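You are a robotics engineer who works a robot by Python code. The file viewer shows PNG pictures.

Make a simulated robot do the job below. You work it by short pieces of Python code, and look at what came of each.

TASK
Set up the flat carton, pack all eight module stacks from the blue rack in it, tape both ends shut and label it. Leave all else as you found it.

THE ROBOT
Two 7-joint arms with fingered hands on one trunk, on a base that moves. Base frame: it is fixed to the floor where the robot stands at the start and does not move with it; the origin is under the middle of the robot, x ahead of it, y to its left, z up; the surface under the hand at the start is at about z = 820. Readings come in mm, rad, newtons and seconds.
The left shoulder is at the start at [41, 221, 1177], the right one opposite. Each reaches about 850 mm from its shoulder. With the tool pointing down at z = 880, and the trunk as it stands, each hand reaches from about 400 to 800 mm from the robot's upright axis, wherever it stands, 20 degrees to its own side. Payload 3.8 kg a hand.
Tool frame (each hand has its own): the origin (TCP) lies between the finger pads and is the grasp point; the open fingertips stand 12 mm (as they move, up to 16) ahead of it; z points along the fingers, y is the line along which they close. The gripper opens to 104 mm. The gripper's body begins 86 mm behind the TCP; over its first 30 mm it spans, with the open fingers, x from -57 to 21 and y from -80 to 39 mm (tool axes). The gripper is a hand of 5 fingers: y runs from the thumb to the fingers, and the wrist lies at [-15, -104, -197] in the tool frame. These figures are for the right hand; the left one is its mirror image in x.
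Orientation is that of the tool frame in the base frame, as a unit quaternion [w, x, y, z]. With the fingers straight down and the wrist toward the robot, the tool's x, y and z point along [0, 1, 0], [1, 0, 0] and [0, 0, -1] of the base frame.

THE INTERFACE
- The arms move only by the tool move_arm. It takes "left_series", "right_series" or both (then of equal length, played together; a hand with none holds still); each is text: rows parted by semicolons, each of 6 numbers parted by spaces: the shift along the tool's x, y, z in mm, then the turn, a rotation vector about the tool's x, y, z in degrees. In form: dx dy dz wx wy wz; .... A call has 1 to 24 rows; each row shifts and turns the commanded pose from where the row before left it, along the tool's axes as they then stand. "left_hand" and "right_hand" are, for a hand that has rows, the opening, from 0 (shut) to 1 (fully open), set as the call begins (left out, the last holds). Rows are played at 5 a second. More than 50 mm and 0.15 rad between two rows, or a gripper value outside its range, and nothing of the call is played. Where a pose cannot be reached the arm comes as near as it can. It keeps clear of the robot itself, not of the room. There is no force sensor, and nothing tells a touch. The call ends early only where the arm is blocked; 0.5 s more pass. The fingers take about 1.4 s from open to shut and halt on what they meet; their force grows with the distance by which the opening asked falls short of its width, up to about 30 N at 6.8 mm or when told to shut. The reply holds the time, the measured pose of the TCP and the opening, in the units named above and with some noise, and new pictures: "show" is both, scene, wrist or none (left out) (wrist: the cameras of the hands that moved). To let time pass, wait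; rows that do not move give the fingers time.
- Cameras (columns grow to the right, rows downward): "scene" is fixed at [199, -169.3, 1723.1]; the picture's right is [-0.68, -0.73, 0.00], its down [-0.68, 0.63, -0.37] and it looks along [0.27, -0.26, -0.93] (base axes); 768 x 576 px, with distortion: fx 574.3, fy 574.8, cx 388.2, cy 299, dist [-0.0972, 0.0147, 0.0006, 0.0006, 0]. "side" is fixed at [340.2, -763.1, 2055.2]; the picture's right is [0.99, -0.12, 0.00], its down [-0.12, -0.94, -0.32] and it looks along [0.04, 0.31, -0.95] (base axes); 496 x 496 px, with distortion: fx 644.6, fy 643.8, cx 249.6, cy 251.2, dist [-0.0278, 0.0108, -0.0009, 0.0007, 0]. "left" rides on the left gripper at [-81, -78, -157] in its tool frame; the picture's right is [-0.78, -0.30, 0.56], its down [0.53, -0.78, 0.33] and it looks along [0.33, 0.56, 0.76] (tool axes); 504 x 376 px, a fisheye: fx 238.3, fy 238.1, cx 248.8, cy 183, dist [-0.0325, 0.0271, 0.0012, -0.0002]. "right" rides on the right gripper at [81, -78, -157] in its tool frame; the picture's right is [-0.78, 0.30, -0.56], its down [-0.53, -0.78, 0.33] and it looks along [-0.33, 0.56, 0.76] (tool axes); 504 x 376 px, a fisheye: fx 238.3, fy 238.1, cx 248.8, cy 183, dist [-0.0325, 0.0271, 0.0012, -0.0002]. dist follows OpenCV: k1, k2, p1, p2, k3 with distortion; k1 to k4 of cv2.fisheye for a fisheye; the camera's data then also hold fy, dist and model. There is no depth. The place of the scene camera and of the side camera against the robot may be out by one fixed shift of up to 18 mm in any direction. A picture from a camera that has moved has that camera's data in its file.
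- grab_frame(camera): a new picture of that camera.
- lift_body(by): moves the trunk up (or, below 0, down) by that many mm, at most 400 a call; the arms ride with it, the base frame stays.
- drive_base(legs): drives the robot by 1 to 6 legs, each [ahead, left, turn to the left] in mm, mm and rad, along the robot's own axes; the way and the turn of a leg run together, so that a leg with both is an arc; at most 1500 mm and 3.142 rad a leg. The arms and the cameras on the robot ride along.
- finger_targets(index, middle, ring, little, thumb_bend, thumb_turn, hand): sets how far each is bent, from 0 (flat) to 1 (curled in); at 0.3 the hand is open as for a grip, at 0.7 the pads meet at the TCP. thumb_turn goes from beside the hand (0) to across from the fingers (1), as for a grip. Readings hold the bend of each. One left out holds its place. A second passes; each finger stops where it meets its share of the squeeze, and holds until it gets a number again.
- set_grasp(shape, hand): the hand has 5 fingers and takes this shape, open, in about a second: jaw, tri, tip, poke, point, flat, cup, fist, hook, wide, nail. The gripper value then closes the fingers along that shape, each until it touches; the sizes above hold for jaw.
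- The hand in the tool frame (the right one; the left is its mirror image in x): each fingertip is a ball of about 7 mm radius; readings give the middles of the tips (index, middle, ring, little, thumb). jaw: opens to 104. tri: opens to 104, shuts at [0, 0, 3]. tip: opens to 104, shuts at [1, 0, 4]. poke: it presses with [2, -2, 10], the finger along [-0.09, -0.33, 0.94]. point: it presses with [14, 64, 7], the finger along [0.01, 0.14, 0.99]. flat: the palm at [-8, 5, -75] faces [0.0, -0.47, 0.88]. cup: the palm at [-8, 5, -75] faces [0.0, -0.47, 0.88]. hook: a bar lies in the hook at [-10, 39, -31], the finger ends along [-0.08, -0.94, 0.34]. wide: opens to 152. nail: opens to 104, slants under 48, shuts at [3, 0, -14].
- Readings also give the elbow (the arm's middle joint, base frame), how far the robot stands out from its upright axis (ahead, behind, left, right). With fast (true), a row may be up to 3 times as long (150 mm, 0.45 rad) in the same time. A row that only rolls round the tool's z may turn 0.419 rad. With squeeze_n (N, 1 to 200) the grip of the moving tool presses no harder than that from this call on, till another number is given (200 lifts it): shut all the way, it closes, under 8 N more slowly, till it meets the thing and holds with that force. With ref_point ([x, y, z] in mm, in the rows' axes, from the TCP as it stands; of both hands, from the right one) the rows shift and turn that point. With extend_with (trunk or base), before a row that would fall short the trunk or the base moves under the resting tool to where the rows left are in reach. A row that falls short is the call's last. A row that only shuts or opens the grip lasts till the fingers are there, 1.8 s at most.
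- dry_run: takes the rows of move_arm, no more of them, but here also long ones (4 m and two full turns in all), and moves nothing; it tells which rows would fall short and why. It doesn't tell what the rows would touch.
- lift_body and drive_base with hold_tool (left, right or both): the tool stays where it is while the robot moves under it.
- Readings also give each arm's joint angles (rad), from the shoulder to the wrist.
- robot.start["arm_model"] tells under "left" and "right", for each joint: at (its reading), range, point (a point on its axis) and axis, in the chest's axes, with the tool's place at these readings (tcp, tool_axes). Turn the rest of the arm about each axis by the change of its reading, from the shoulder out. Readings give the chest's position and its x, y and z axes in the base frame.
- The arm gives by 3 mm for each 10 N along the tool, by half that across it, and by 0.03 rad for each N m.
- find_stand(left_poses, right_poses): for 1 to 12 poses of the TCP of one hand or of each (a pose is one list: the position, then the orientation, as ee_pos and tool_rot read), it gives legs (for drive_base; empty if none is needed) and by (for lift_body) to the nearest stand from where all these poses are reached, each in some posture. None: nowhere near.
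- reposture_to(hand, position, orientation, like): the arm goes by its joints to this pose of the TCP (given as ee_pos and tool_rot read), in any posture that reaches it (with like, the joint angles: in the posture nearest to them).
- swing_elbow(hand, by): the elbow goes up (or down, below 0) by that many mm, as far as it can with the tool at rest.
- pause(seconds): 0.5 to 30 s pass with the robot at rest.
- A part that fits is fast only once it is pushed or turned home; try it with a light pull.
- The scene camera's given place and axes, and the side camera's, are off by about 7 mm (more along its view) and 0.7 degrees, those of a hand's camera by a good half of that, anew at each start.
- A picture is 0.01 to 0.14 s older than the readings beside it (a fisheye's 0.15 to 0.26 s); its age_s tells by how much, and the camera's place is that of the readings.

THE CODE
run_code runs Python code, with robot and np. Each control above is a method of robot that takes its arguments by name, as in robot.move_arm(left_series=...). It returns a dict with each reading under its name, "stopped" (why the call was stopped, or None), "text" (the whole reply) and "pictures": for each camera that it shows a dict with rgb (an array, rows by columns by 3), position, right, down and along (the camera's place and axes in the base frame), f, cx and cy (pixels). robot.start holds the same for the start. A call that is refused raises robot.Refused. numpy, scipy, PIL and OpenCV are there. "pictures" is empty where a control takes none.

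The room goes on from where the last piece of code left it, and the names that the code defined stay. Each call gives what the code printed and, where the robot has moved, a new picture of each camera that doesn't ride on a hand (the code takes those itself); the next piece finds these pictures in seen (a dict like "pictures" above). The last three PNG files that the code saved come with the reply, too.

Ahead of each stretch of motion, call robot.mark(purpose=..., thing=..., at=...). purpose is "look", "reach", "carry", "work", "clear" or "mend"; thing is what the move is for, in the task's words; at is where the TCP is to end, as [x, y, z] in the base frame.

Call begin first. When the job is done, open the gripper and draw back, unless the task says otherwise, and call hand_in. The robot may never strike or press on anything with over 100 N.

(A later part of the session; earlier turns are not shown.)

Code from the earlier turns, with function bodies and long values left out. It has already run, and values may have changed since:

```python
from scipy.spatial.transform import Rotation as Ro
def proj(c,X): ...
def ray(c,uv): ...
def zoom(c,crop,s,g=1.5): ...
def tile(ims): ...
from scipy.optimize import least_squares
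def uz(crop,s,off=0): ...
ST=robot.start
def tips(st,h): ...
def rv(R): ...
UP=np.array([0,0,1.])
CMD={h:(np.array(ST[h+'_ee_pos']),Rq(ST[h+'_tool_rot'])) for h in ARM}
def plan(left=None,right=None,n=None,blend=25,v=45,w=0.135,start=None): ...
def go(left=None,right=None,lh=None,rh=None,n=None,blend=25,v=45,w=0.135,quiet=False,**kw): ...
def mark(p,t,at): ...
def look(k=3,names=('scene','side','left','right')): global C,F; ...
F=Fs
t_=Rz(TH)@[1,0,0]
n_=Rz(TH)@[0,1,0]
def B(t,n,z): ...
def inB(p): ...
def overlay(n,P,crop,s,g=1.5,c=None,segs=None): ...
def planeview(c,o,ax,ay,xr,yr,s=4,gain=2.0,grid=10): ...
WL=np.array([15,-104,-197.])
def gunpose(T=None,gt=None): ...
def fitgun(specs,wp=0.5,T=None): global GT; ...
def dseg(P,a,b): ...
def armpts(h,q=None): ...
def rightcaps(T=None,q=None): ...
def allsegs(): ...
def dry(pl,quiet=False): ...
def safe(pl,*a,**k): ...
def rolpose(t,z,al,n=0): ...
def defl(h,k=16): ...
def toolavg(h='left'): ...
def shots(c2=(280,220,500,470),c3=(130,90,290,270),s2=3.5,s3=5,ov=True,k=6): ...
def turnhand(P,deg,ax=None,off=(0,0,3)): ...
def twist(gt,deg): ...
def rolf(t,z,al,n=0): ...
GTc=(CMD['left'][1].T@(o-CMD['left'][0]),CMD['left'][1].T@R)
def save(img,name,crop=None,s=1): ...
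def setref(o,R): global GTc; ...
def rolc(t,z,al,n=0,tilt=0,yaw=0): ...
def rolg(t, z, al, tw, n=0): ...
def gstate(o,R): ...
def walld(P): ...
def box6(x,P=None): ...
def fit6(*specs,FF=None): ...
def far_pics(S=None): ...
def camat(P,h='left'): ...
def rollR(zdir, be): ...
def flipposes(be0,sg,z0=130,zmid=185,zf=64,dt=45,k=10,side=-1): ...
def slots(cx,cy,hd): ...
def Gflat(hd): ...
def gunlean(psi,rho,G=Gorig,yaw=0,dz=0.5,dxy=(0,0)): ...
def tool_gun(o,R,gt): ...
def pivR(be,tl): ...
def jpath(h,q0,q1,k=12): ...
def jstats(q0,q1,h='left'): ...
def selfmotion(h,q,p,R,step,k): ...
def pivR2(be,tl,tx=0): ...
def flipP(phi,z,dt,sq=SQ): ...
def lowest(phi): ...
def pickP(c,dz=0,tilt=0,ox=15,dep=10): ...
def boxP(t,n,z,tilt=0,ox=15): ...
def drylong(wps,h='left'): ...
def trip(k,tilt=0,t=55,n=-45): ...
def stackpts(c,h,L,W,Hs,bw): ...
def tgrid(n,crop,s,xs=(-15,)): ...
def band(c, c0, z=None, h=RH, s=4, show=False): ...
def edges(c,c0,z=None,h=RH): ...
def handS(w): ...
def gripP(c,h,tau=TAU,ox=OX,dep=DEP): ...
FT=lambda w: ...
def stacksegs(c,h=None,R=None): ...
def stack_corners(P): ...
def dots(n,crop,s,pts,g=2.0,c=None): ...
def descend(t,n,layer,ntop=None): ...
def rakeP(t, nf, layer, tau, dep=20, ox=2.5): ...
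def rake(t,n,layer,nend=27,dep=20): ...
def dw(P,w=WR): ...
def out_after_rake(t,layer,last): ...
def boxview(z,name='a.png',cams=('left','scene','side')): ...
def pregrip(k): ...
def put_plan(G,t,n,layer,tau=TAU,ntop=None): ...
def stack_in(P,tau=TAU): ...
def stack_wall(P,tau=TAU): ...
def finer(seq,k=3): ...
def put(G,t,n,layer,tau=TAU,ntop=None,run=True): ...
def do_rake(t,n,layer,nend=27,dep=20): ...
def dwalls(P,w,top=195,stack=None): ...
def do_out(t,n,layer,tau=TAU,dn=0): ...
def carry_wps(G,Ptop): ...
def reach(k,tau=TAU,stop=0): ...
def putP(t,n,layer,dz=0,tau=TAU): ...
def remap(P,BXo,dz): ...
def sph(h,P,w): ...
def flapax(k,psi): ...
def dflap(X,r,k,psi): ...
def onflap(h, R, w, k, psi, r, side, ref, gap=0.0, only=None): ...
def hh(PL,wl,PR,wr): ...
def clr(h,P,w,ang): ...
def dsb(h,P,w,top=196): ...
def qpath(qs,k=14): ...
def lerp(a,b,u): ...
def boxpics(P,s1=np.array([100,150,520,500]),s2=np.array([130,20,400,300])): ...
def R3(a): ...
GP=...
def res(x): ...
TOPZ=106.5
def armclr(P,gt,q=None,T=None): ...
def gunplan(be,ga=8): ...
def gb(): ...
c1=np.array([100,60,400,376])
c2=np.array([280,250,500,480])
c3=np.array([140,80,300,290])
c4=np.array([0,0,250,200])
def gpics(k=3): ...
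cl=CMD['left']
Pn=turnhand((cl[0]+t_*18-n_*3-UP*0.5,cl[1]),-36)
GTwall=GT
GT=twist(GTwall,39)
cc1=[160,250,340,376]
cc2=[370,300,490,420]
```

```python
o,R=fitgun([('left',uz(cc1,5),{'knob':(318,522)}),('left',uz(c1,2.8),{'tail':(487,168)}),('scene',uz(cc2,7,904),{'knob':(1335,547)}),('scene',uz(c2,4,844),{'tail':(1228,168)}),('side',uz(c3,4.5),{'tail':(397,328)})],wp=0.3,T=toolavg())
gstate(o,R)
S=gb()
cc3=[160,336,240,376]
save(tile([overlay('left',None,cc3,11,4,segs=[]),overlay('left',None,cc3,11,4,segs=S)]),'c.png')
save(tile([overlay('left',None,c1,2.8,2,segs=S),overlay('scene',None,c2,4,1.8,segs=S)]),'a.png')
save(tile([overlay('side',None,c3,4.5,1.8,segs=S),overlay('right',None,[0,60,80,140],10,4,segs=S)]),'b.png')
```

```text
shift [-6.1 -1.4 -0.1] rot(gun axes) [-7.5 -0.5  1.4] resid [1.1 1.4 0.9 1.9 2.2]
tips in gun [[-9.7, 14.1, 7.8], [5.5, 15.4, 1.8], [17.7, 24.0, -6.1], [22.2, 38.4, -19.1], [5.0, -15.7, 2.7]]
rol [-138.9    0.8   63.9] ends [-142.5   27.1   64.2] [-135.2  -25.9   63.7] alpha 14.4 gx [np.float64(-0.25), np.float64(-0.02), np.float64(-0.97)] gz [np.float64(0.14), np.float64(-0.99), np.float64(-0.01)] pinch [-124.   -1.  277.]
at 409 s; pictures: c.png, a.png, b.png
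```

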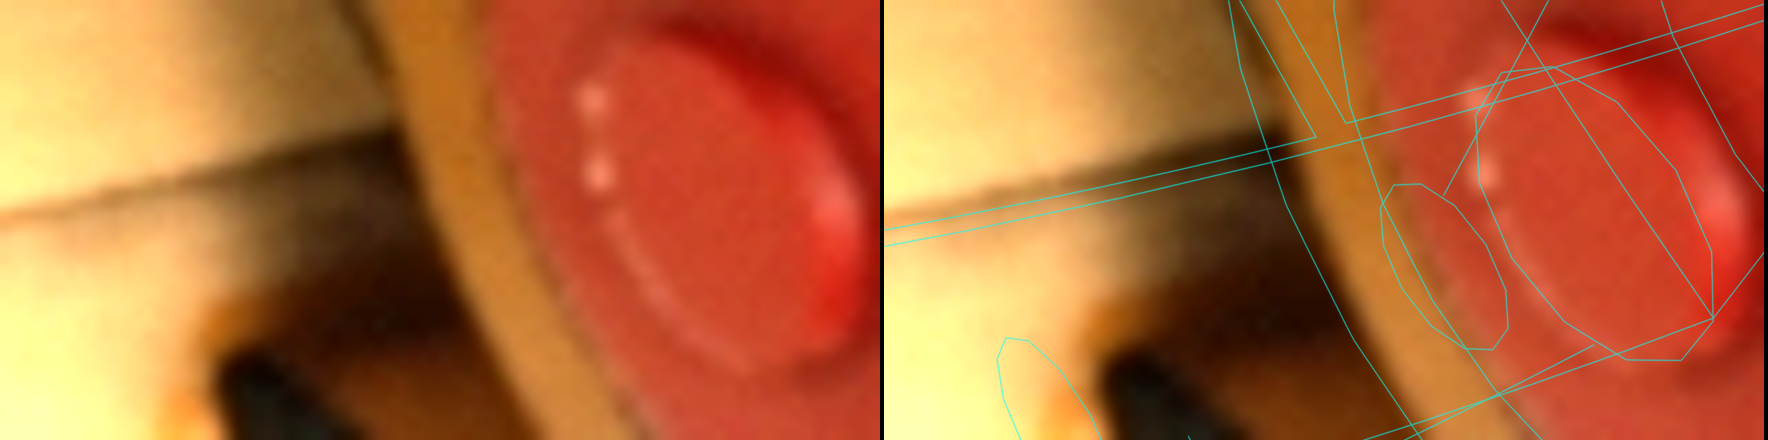

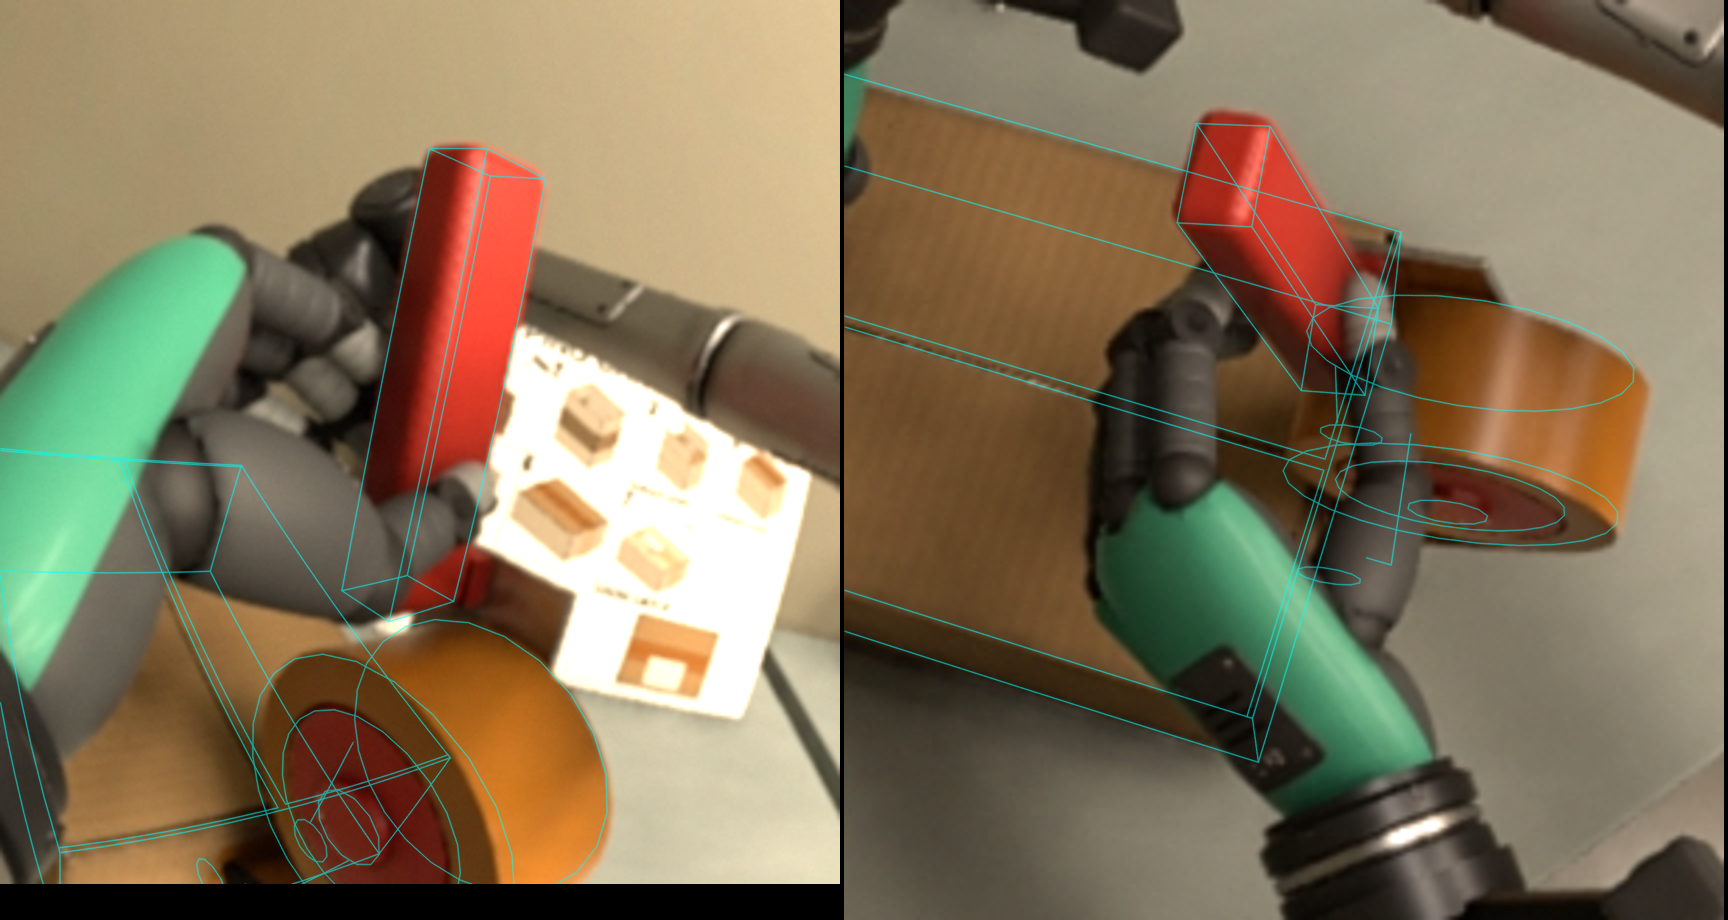

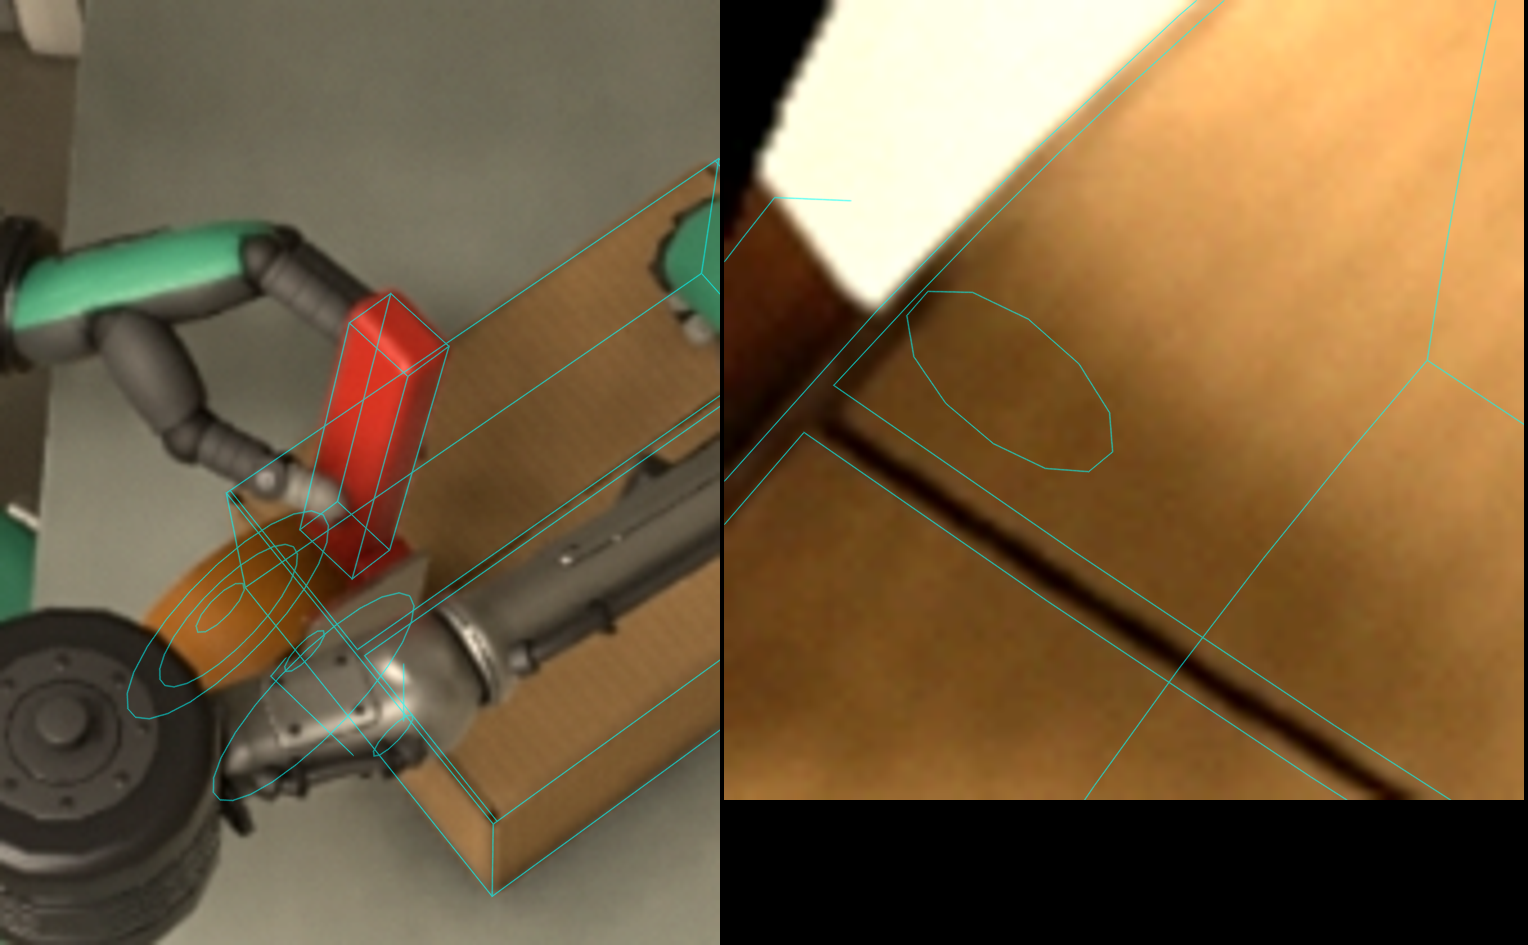

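```python
def fitgun2(pts,rims,wp=0.2,T=None,extra=None):
    global GT
    T=T or toolavg();o0,R0=gunpose(T)
    O=[(F[n],GP[k] if isinstance(k,str) else np.array(k,float),np.array(f(*v))) for n,f,d in pts for k,v in d.items()]
    RR=[(F[n],np.array(cen,float),r,np.array([f(*v) for v in vs])) for n,f,cen,r,vs in rims]
    a=np.linspace(0,2*np.pi,721)
    def mk(x): return o0+x[:3],R0@Ro.from_rotvec(x[3:]).as_matrix()
    def res(x):
        o,R=mk(x);out=[(proj(c,o+R@k)[0]-uv)*np.linalg.norm(o+R@k-c['position'])/c['f'] for c,k,uv in O]
        for c,cen,r,uv in RR:
            P=o+(cen+np.c_[r*np.cos(a),r*np.sin(a),0*a])@R.T;U=proj(c,P);sc=np.linalg.norm(o+R@cen-c['position'])/c['f']
            rr=[]
            for p in uv:
                i=np.argmin(np.linalg.norm(U[:-1]-p,axis=1));d=U[i+1]-U[i];d/=np.linalg.norm(d);rr.append((d[0]*(p-U[i])[1]-d[1]*(p-U[i])[0])*sc)
            out.append(np.array(rr)*0.8)
        if extra: out.append(extra(o,R))
        return np.concatenate(out+[x[:3]*wp,x[3:]*3])
    s=least_squares(res,np.zeros(6),diff_step=None);o,R=mk(s.x);GT=(T[1].T@(o-T[0]),T[1].T@R)
    print('resid',s.fun[:-6].round(1));print('tips in gun',[x.round(1).tolist() for x in (tips(ST,'left')-o)@R]);return o,R
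u1=uz(cc1,5);u2=uz(cc2,7,904)
o,R=fitgun2([('left',u1,{'knob':(318,522)}),('left',uz(c1,2.8),{'tail':(487,168)}),('left',uz(cc3,11),{(210.5,39,-30.5):(287,455)}),('scene',u2,{'knob':(1335,547)}),('scene',uz(c2,4,844),{'tail':(1228,168)}),('side',uz(c3,4.5),{'tail':(397,328)})],
 [('left',u1,(107,-26,-26),54,[(172,340),(200,250),(290,211),(400,268),(500,390),(560,510),(585,610),(195,500)]),
  ('left',u1,(107,-26,22),54,[(600,180),(700,270),(770,400),(790,490)]),
  ('scene',u2,(107,-26,-26),54,[(1050,432),(1100,410),(1300,440),(1450,477),(1560,527),(1623,585),(1550,613),(1400,601),(1110,505)]),
  ('scene',u2,(107,-26,22),54,[(1320,168),(1450,196),(1570,243),(1660,300)])])
gstate(o,R);S=gb()
save(tile([overlay('left',None,c1,2.8,2,segs=S),overlay('scene',None,c2,4,1.8,segs=S)]),'a.png')
```

```text
resid [ 0.4  1.2 -0.6 -0.9 -2.8 -2.8 -0.9 -0.1 -2.2  1.6  1.5  1.9 -1.6 -1.8 -0.9 -0.4  0.1  0.2  0.3 -1.  -0.9  0.8  1.7  1.4 -0.8 -1.   0.1 -0.9 -0.5  0.4  0.6 -0.4 -1.1 -0.4 -0.6 -0.2  0.1]
tips in gun [[-10.5, 15.6, 4.6], [4.6, 16.6, -1.8], [16.5, 24.4, -11.0], [20.3, 37.1, -25.8], [5.0, -14.1, 3.1]]
rol [-144.8   -9.8   64.3] ends [-145.3   16.7   63.2] [-144.3  -36.7   65.3] alpha 15.9 gx [np.float64(-0.27), np.float64(-0.04), np.float64(-0.96)] gz [np.float64(0.02), np.float64(-1.0), np.float64(0.04)] pinch [-125.   -3.  277.]
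at 409 s; pictures: a.png
```

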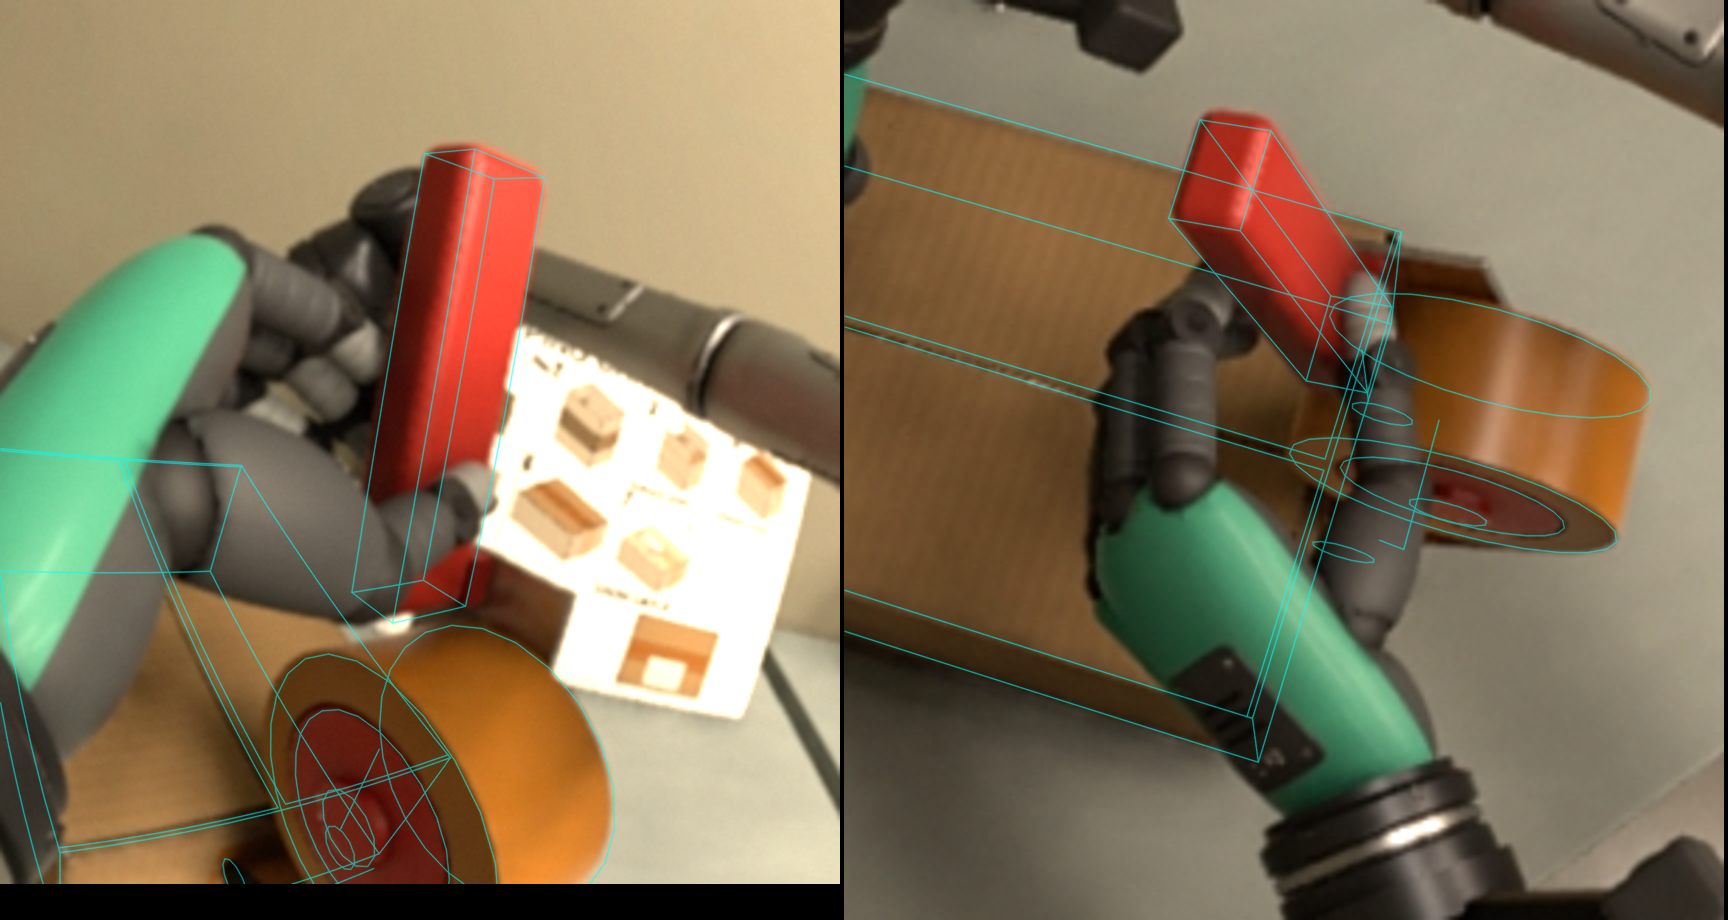

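```python
look(6,['left'])
c=F['left']
def onplane(c,uv,o,nrm):
    d=ray(c,uv) ;d=np.array(d).reshape(-1)[-3:];return c['position']+d*((o-c['position'])@nrm)/(d@nrm)
u=uz(cc3,11)
for p in[(230,300),(200,340),(160,410),(180,380),(400,220),(235,355)]:
    print(p,inB(onplane(c,u(*p),B(-134,0,0),t_)).round(1))
save(tile([zoom(F['left'],[150,330,230,376],14,2.2),zoom(F['left'],[150,330,230,376],9,7)]),'a.png')
```

```text
(230, 300) [-134.    20.6   77.7]
(200, 340) [-134.    22.3   67.7]
(160, 410) [-134.    23.7   47.9]
(180, 380) [-134.    22.7   56.4]
(400, 220) [-134.     2.3   88.8]
(235, 355) [-134.    16.5   60.2]
at 409 s; pictures: a.png
```

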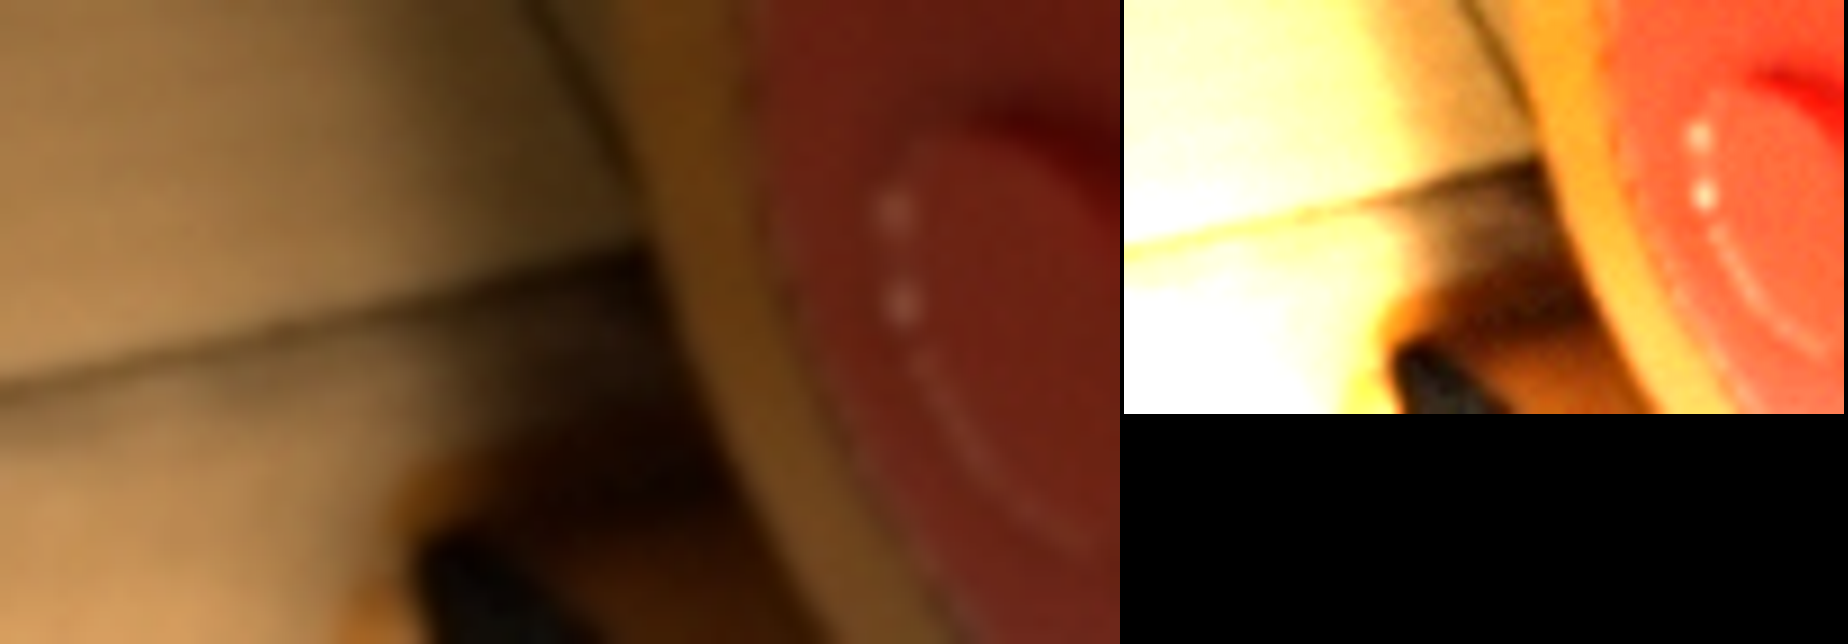

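```python
setref(o,R);GTnw=GT
P0=rolc(-144.8,64.3,15.9,n=-9.8,tilt=-2.3);print(P0[0]-CMD['left'][0],np.degrees(rv(P0[1]@CMD['left'][1].T)))
P0=rolc(-144.8,64.3,15.9,n=-9.8,tilt=2.3);print(P0[0]-CMD['left'][0],np.degrees(rv(P0[1]@CMD['left'][1].T)))
for a in[(-144.8,77,21),(-144.8,95,29),(-144.8,103,33),(-141,109,35),(-137,117,35),(-129,120,35),(-97,120,35),(-70,120,35),(-40,120,35),(0,120,35),(40,120,35)]:
    P=rolc(*a);print(a,inB(P[0]).round(),armclr(P,GTc),'wrist',inB(P[0]+P[1]@WL).round())
print(inB(tips(ST,'right')).round() if False else [inB(x).round() for x in tips(ST,'right')])
```

```text
[ 0.3 -0.4  0. ] [ 0.   0.  -1.1]
[  8.6 -14.8  -0.2] [ 4.   2.3 -1.1]
(-144.8, 77, 21) [-104.   -4.  282.] (33, 37) wrist [-208.  194.  294.]
(-144.8, 95, 29) [-76.  -4. 292.] (21, 36) wrist [-177.  194.  319.]
(-144.8, 103, 33) [-63.  -4. 295.] (16, 35) wrist [-161.  194.  329.]
(-141, 109, 35) [-52.  -4. 298.] (14, 36) wrist [-149.  194.  335.]
(-137, 117, 35) [-48.  -4. 306.] (17, 37) wrist [-145.  194.  343.]
(-129, 120, 35) [-40.  -4. 309.] (19, 38) wrist [-137.  194.  346.]
(-97, 120, 35) [ -8.  -4. 309.] (12, 25) wrist [-105.  194.  346.]
(-70, 120, 35) [ 19.  -4. 309.] (5, 11) wrist [-78. 194. 346.]
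(-40, 120, 35) [ 49.  -4. 309.] (-10, 6) wrist [-48. 194. 346.]
(0, 120, 35) [ 89.  -4. 309.] (-33, 15) wrist [ -8. 194. 346.]
(40, 120, 35) [129.  -4. 309.] (-22, 32) wrist [ 32. 194. 346.]
[array([ 69.,  28., 114.]), array([ 86.,  29., 116.]), array([101.,  27., 121.]), array([115.,  29., 136.]), array([ 70., -21., 114.])]
at 409 s; pictures: none, as the robot has not moved
```

```python
tw=-144.5
W1=[rolc(tw,77,21,n=-6,tilt=-1.5),rolc(tw,95,29,n=-2,tilt=-0.5),rolc(tw,103,33,n=0)]
mark('work','tape up the near end wall',W1[-1][0])
pl=plan(left=W1,v=14,w=0.07,blend=6);print(len(pl['left']))
r=safe(pl);defl('left');gpics();gstate(*gunpose(toolavg()))
```

```text
6
left tcp [ 405.  -284.5 1117.1] err [-4.4  0.1  1.8] rot [-0.7  0.8 -0.1] w 17.3 q [1.24, 0.49, -1.31, 2.28, -0.05, -1.42, 2.5]
left give mm(t,n,z) [-3.8  1.8  0. ] deg about(t,n,z) [-0.2  0.9 -0.1]
rol [-144.9   -0.9  103.3] ends [-145.    25.6  103.2] [-144.8  -27.9  103.5] alpha 33.2 gx [np.float64(-0.55), np.float64(-0.01), np.float64(-0.84)] gz [np.float64(0.0), np.float64(-1.0), np.float64(0.01)] pinch [-62.  -2. 301.]
at 411 s; pictures: scene, side, a.png, b.png
```

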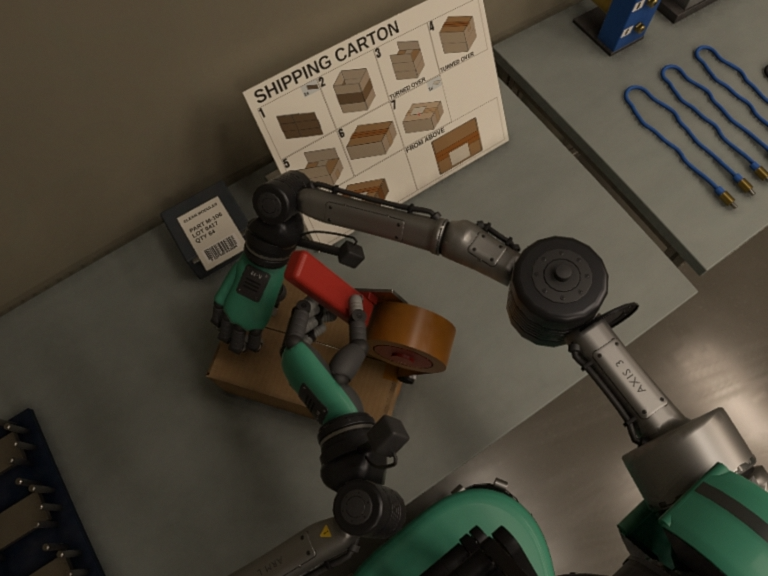

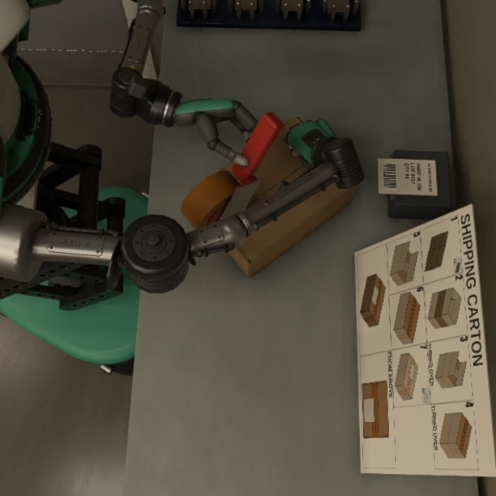

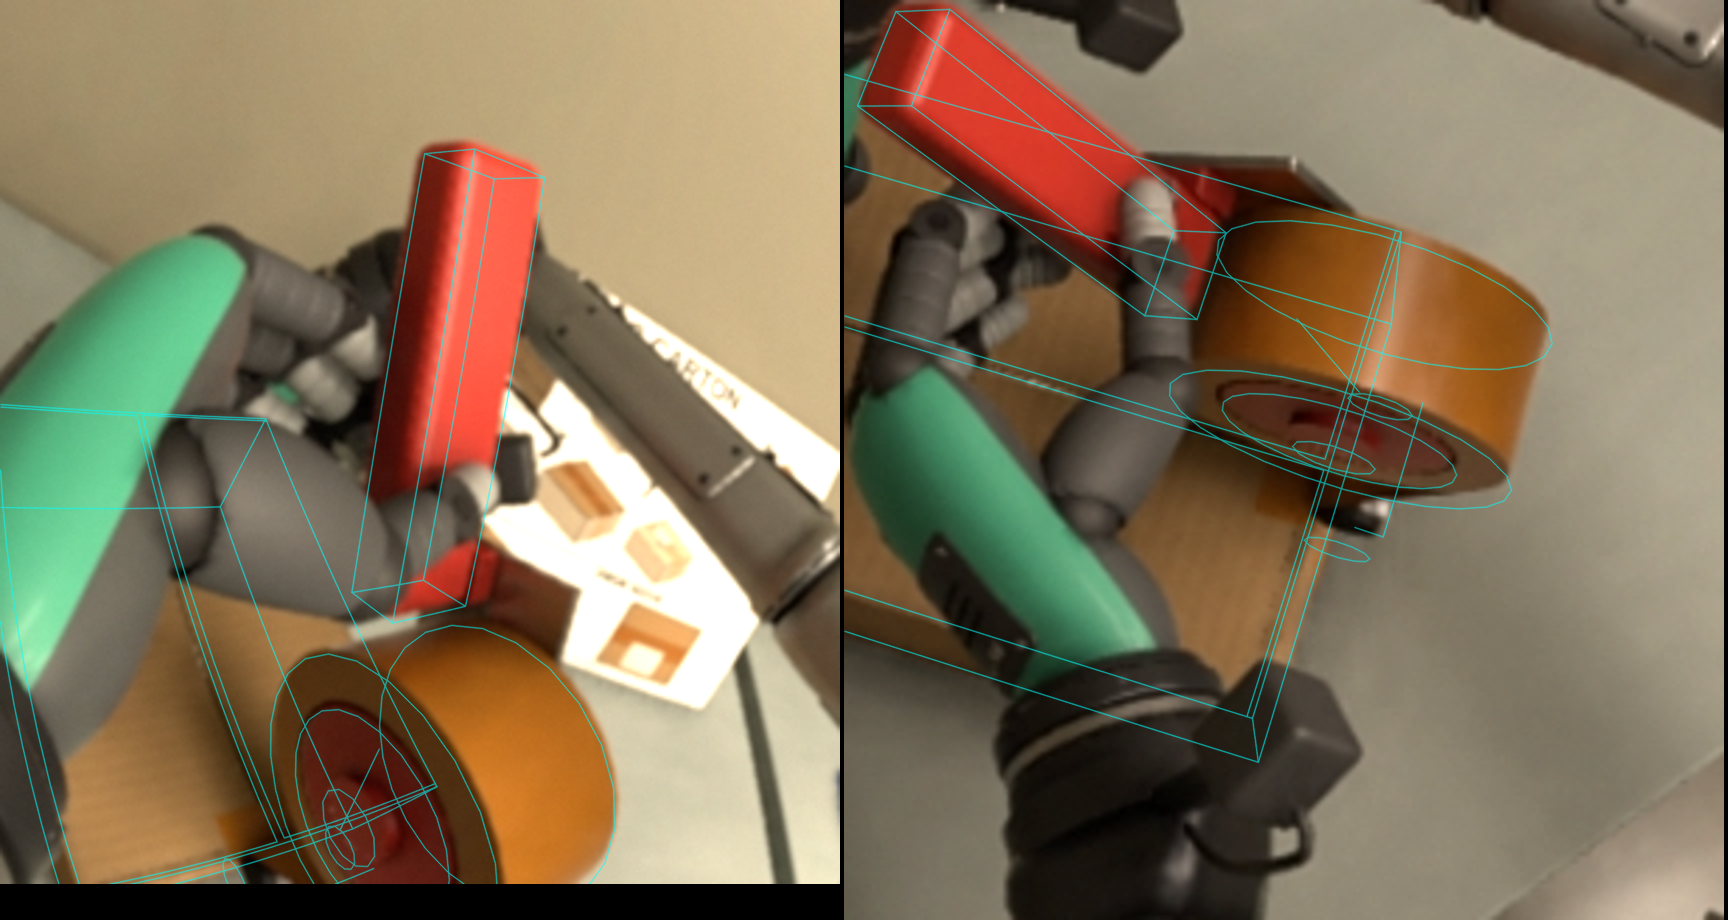

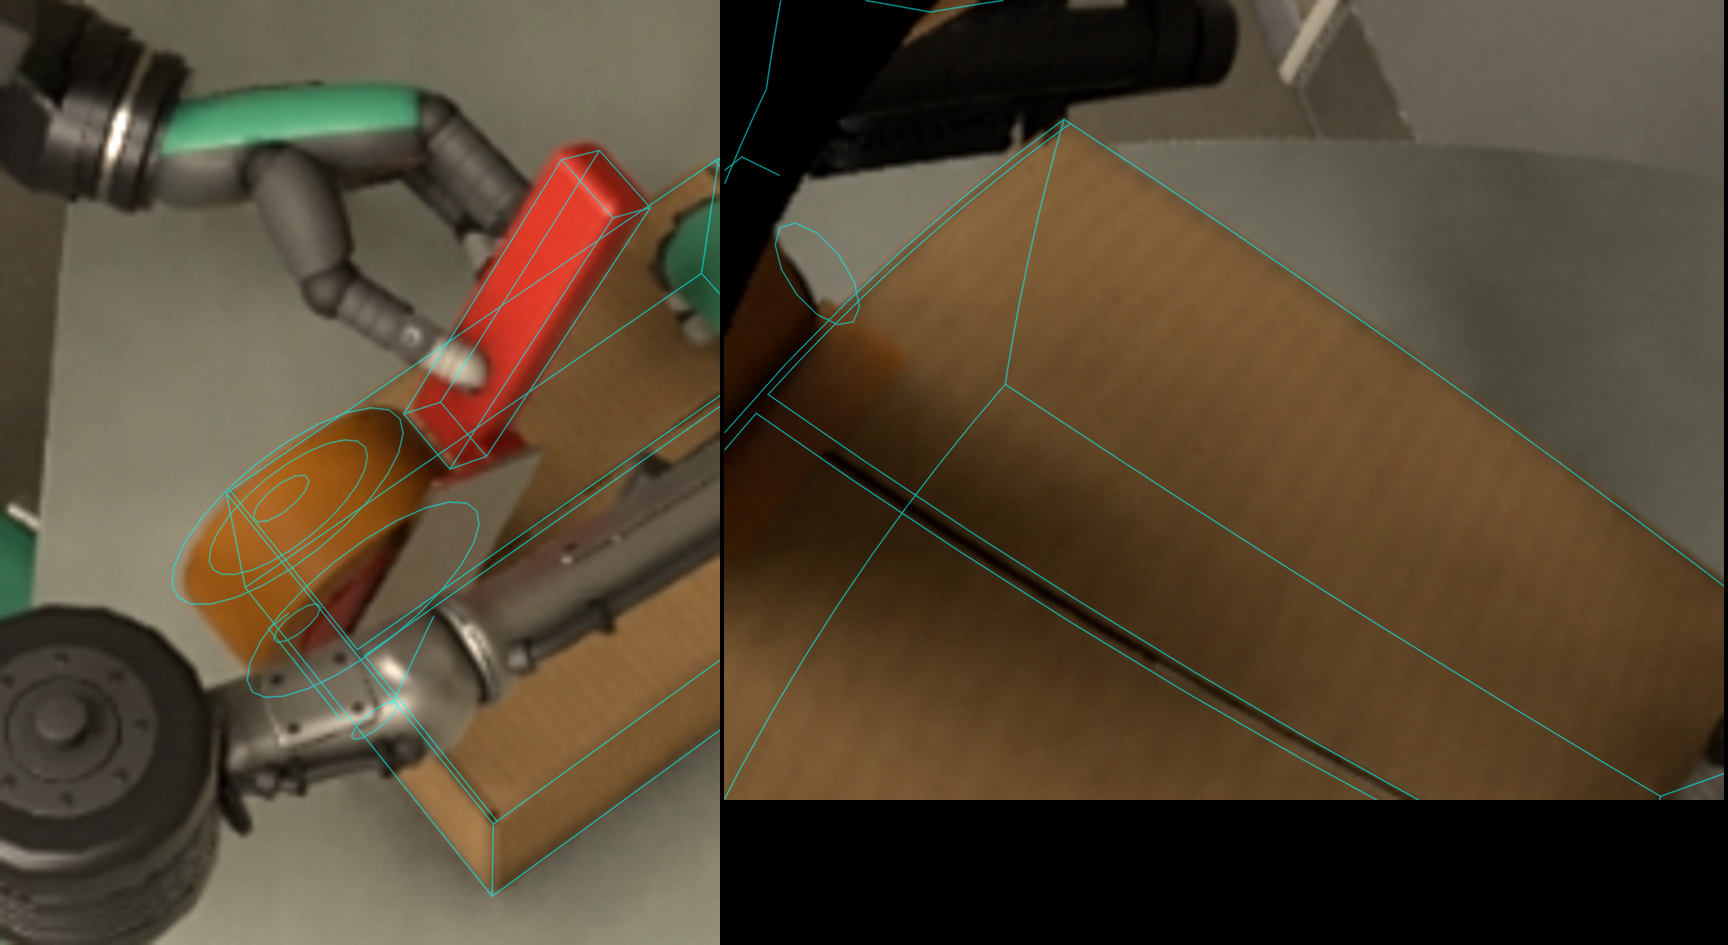

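```python
cc2=[360,290,480,410];cc1=[160,250,340,376]
save(tile([overlay('left',None,cc1,5,2.5,segs=[]),overlay('scene',None,cc2,7,2.4,segs=[])]),'a.png')
save(tile([planeview(F['scene'],B(0,0,TOPZ),t_,-n_,(-160,-60),(-50,50),6,2.5),planeview(F['right'],B(0,0,TOPZ),t_,-n_,(-160,-60),(-50,50),6,2.5),planeview(F['left'],B(0,0,TOPZ),t_,-n_,(-160,-60),(-50,50),6,2.5)]),'b.png')
```

```text
at 411 s; pictures: a.png, b.png
```

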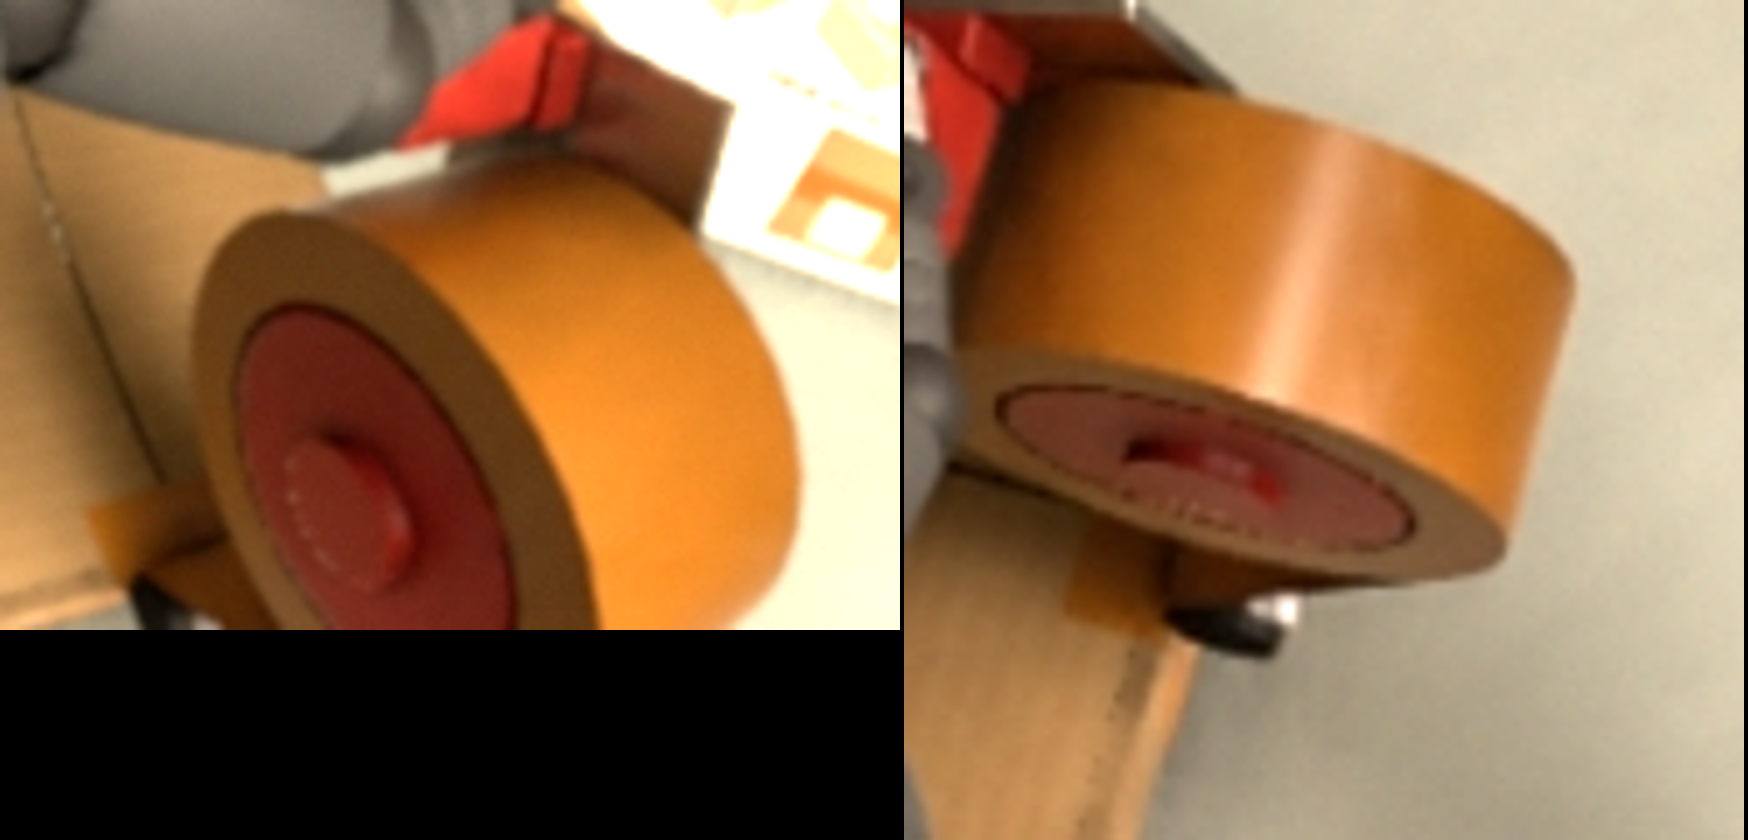

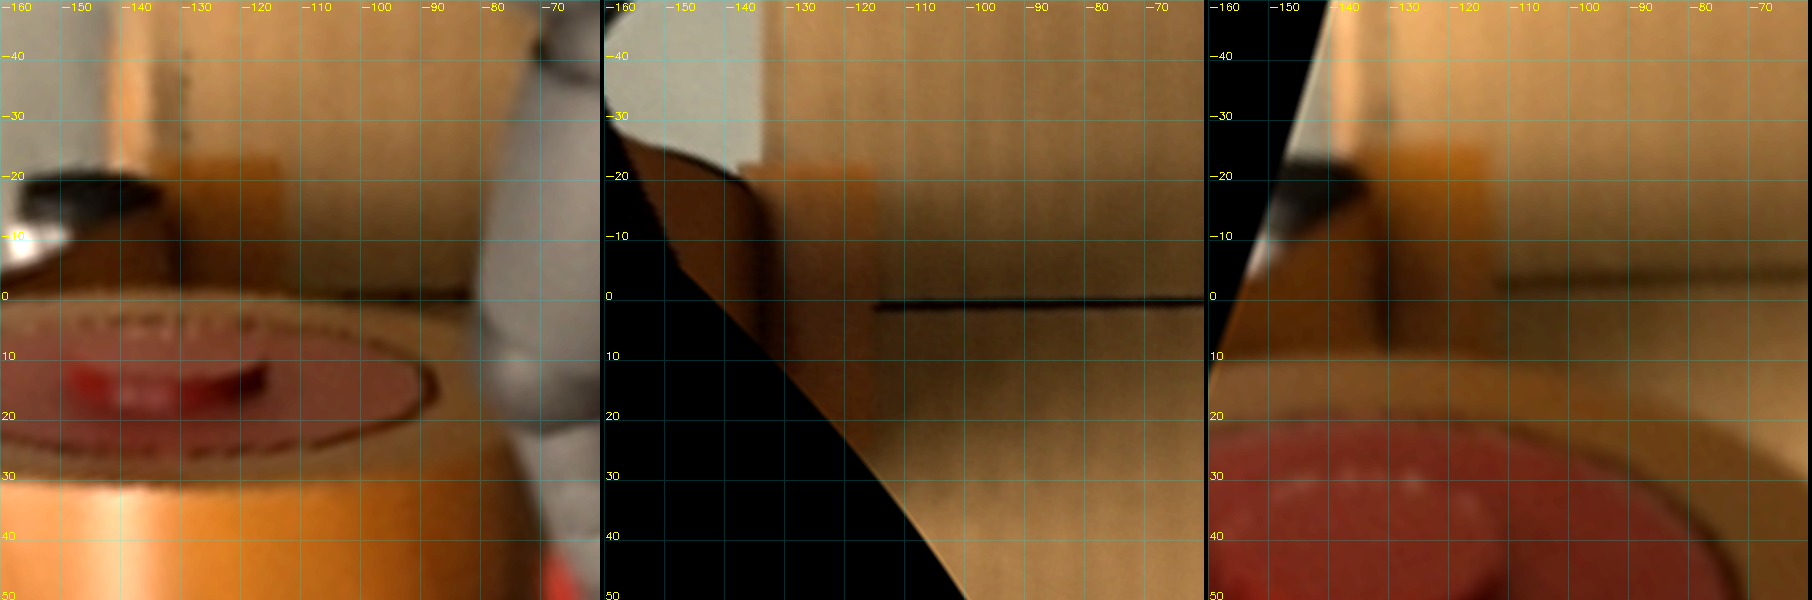

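```python
u1=uz(cc1,5);u2=uz(cc2,7,904)
o,R=fitgun2([('left',u1,{'knob':(335,515)}),('left',uz(c1,2.8),{'tail':(480,165)}),('scene',u2,{'knob':(1196,490),(210.5,39,-30.5):(1222,634)}),('scene',uz(c2,4,844),{'tail':(905,55)}),('side',uz(c3,4.5),{'tail':(600,175)})],
 [('left',u1,(107,-26,-26),54,[(192,340),(222,245),(300,210),(410,268),(510,390),(570,510),(598,610),(215,500)]),
  ('left',u1,(107,-26,22),54,[(610,180),(710,270),(780,400),(802,490)]),
  ('scene',u2,(107,-26,-26),54,[(1030,347),(1200,374),(1350,425),(1470,500),(1505,548),(1400,580),(1200,546),(1050,498)]),
  ('scene',u2,(107,-26,22),54,[(1200,86),(1330,120),(1480,190),(1560,250)])])
gstate(o,R);S=gb()
save(tile([overlay('left',None,c1,2.8,2,segs=S),overlay('scene',None,c2,4,1.8,segs=S)]),'a.png')
print(inB(CMD['left'][0]))
```

```text
resid [ 0.1  0.2 -0.1 -0.1  1.   1.  -3.3  1.5 -1.3  2.   1.5  2.  -0.9 -0.6 -0.4 -0.1  0.3  0.3 -0.2 -1.4  0.3  1.2  1.4  0.  -0.7 -1.1 -0.8  0.8  0.8 -0.7 -1.  -1.6 -1.4 -0.9  0.2  0.3]
tips in gun [[-11.5, 11.9, 5.4], [5.7, 13.7, -2.7], [16.8, 21.6, -11.8], [20.2, 34.4, -26.7], [3.9, -18.0, 1.7]]
rol [-141.7   -9.3  101.6] ends [-142.3   17.2  100.7] [-141.1  -36.3  102.5] alpha 32.7 gx [np.float64(-0.54), np.float64(-0.04), np.float64(-0.84)] gz [np.float64(0.02), np.float64(-1.0), np.float64(0.03)] pinch [-61.  -3. 300.]
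[-62.5  -3.5 294.8]
at 411 s; pictures: a.png
```

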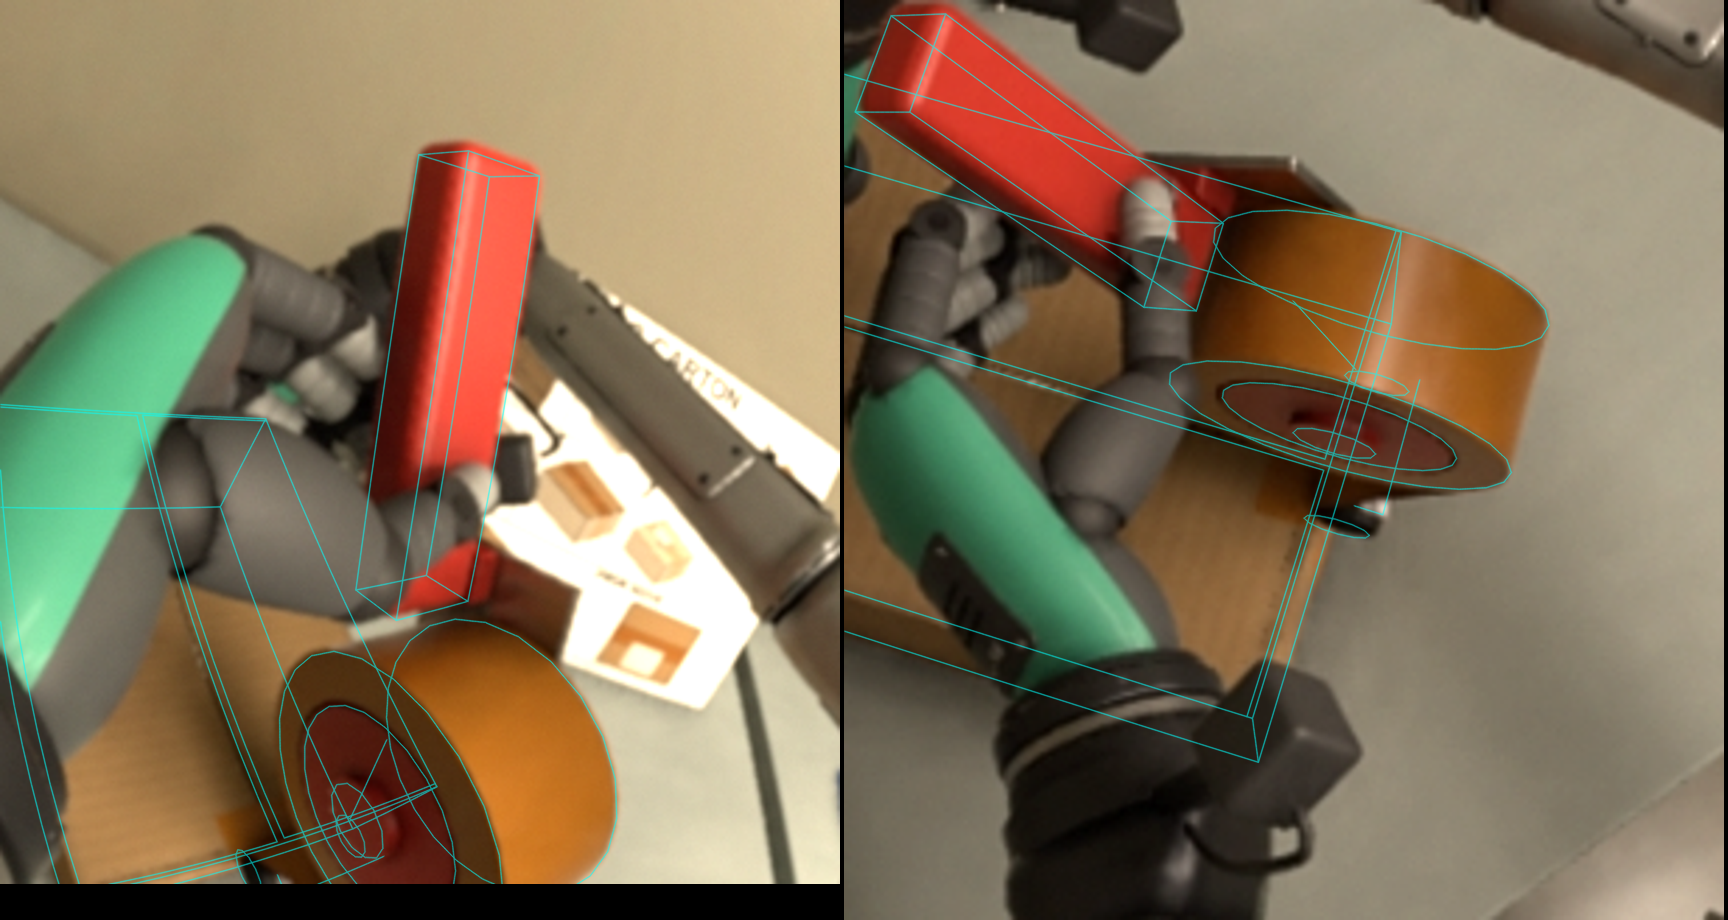

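```python
W2=[rolc(-141,109,35,n=1),rolc(-137,117,35,n=2),rolc(-129,120,35,n=3),rolc(-97,120,35,n=5)]
print([armclr(P,GT) for P in W2])
mark('work','tape over the near edge and along the seam',W2[-1][0])
pl=plan(left=W2,v=12,w=0.07,blend=3);print(len(pl['left']))
r=safe(pl);defl('left')
c2=[240,230,460,460];c3=[170,70,330,280]
gpics();gstate(*gunpose(toolavg()))
```

```text
[(11, 37), (16, 39), (17, 40), (13, 28)]
6
left tcp [ 451.1 -251.3 1134.1] err [-2.8  2.1  4.8] rot [-0.4  0.3 -0.3] w 18.0 q [1.26, 0.61, -1.22, 2.23, 0.09, -1.27, 2.46]
left give mm(t,n,z) [-1.3  4.7  2.3] deg about(t,n,z) [-0.1  0.4 -0.2]
rol [-90.3  -1.  119.9] ends [-90.9  25.4 119.1] [-89.7 -28.  120.8] alpha 34.2 gx [np.float64(-0.56), np.float64(-0.04), np.float64(-0.83)] gz [np.float64(0.02), np.float64(-1.0), np.float64(0.03)] pinch [ -4.   5. 316.]
at 413 s; pictures: scene, side, a.png, b.png
```

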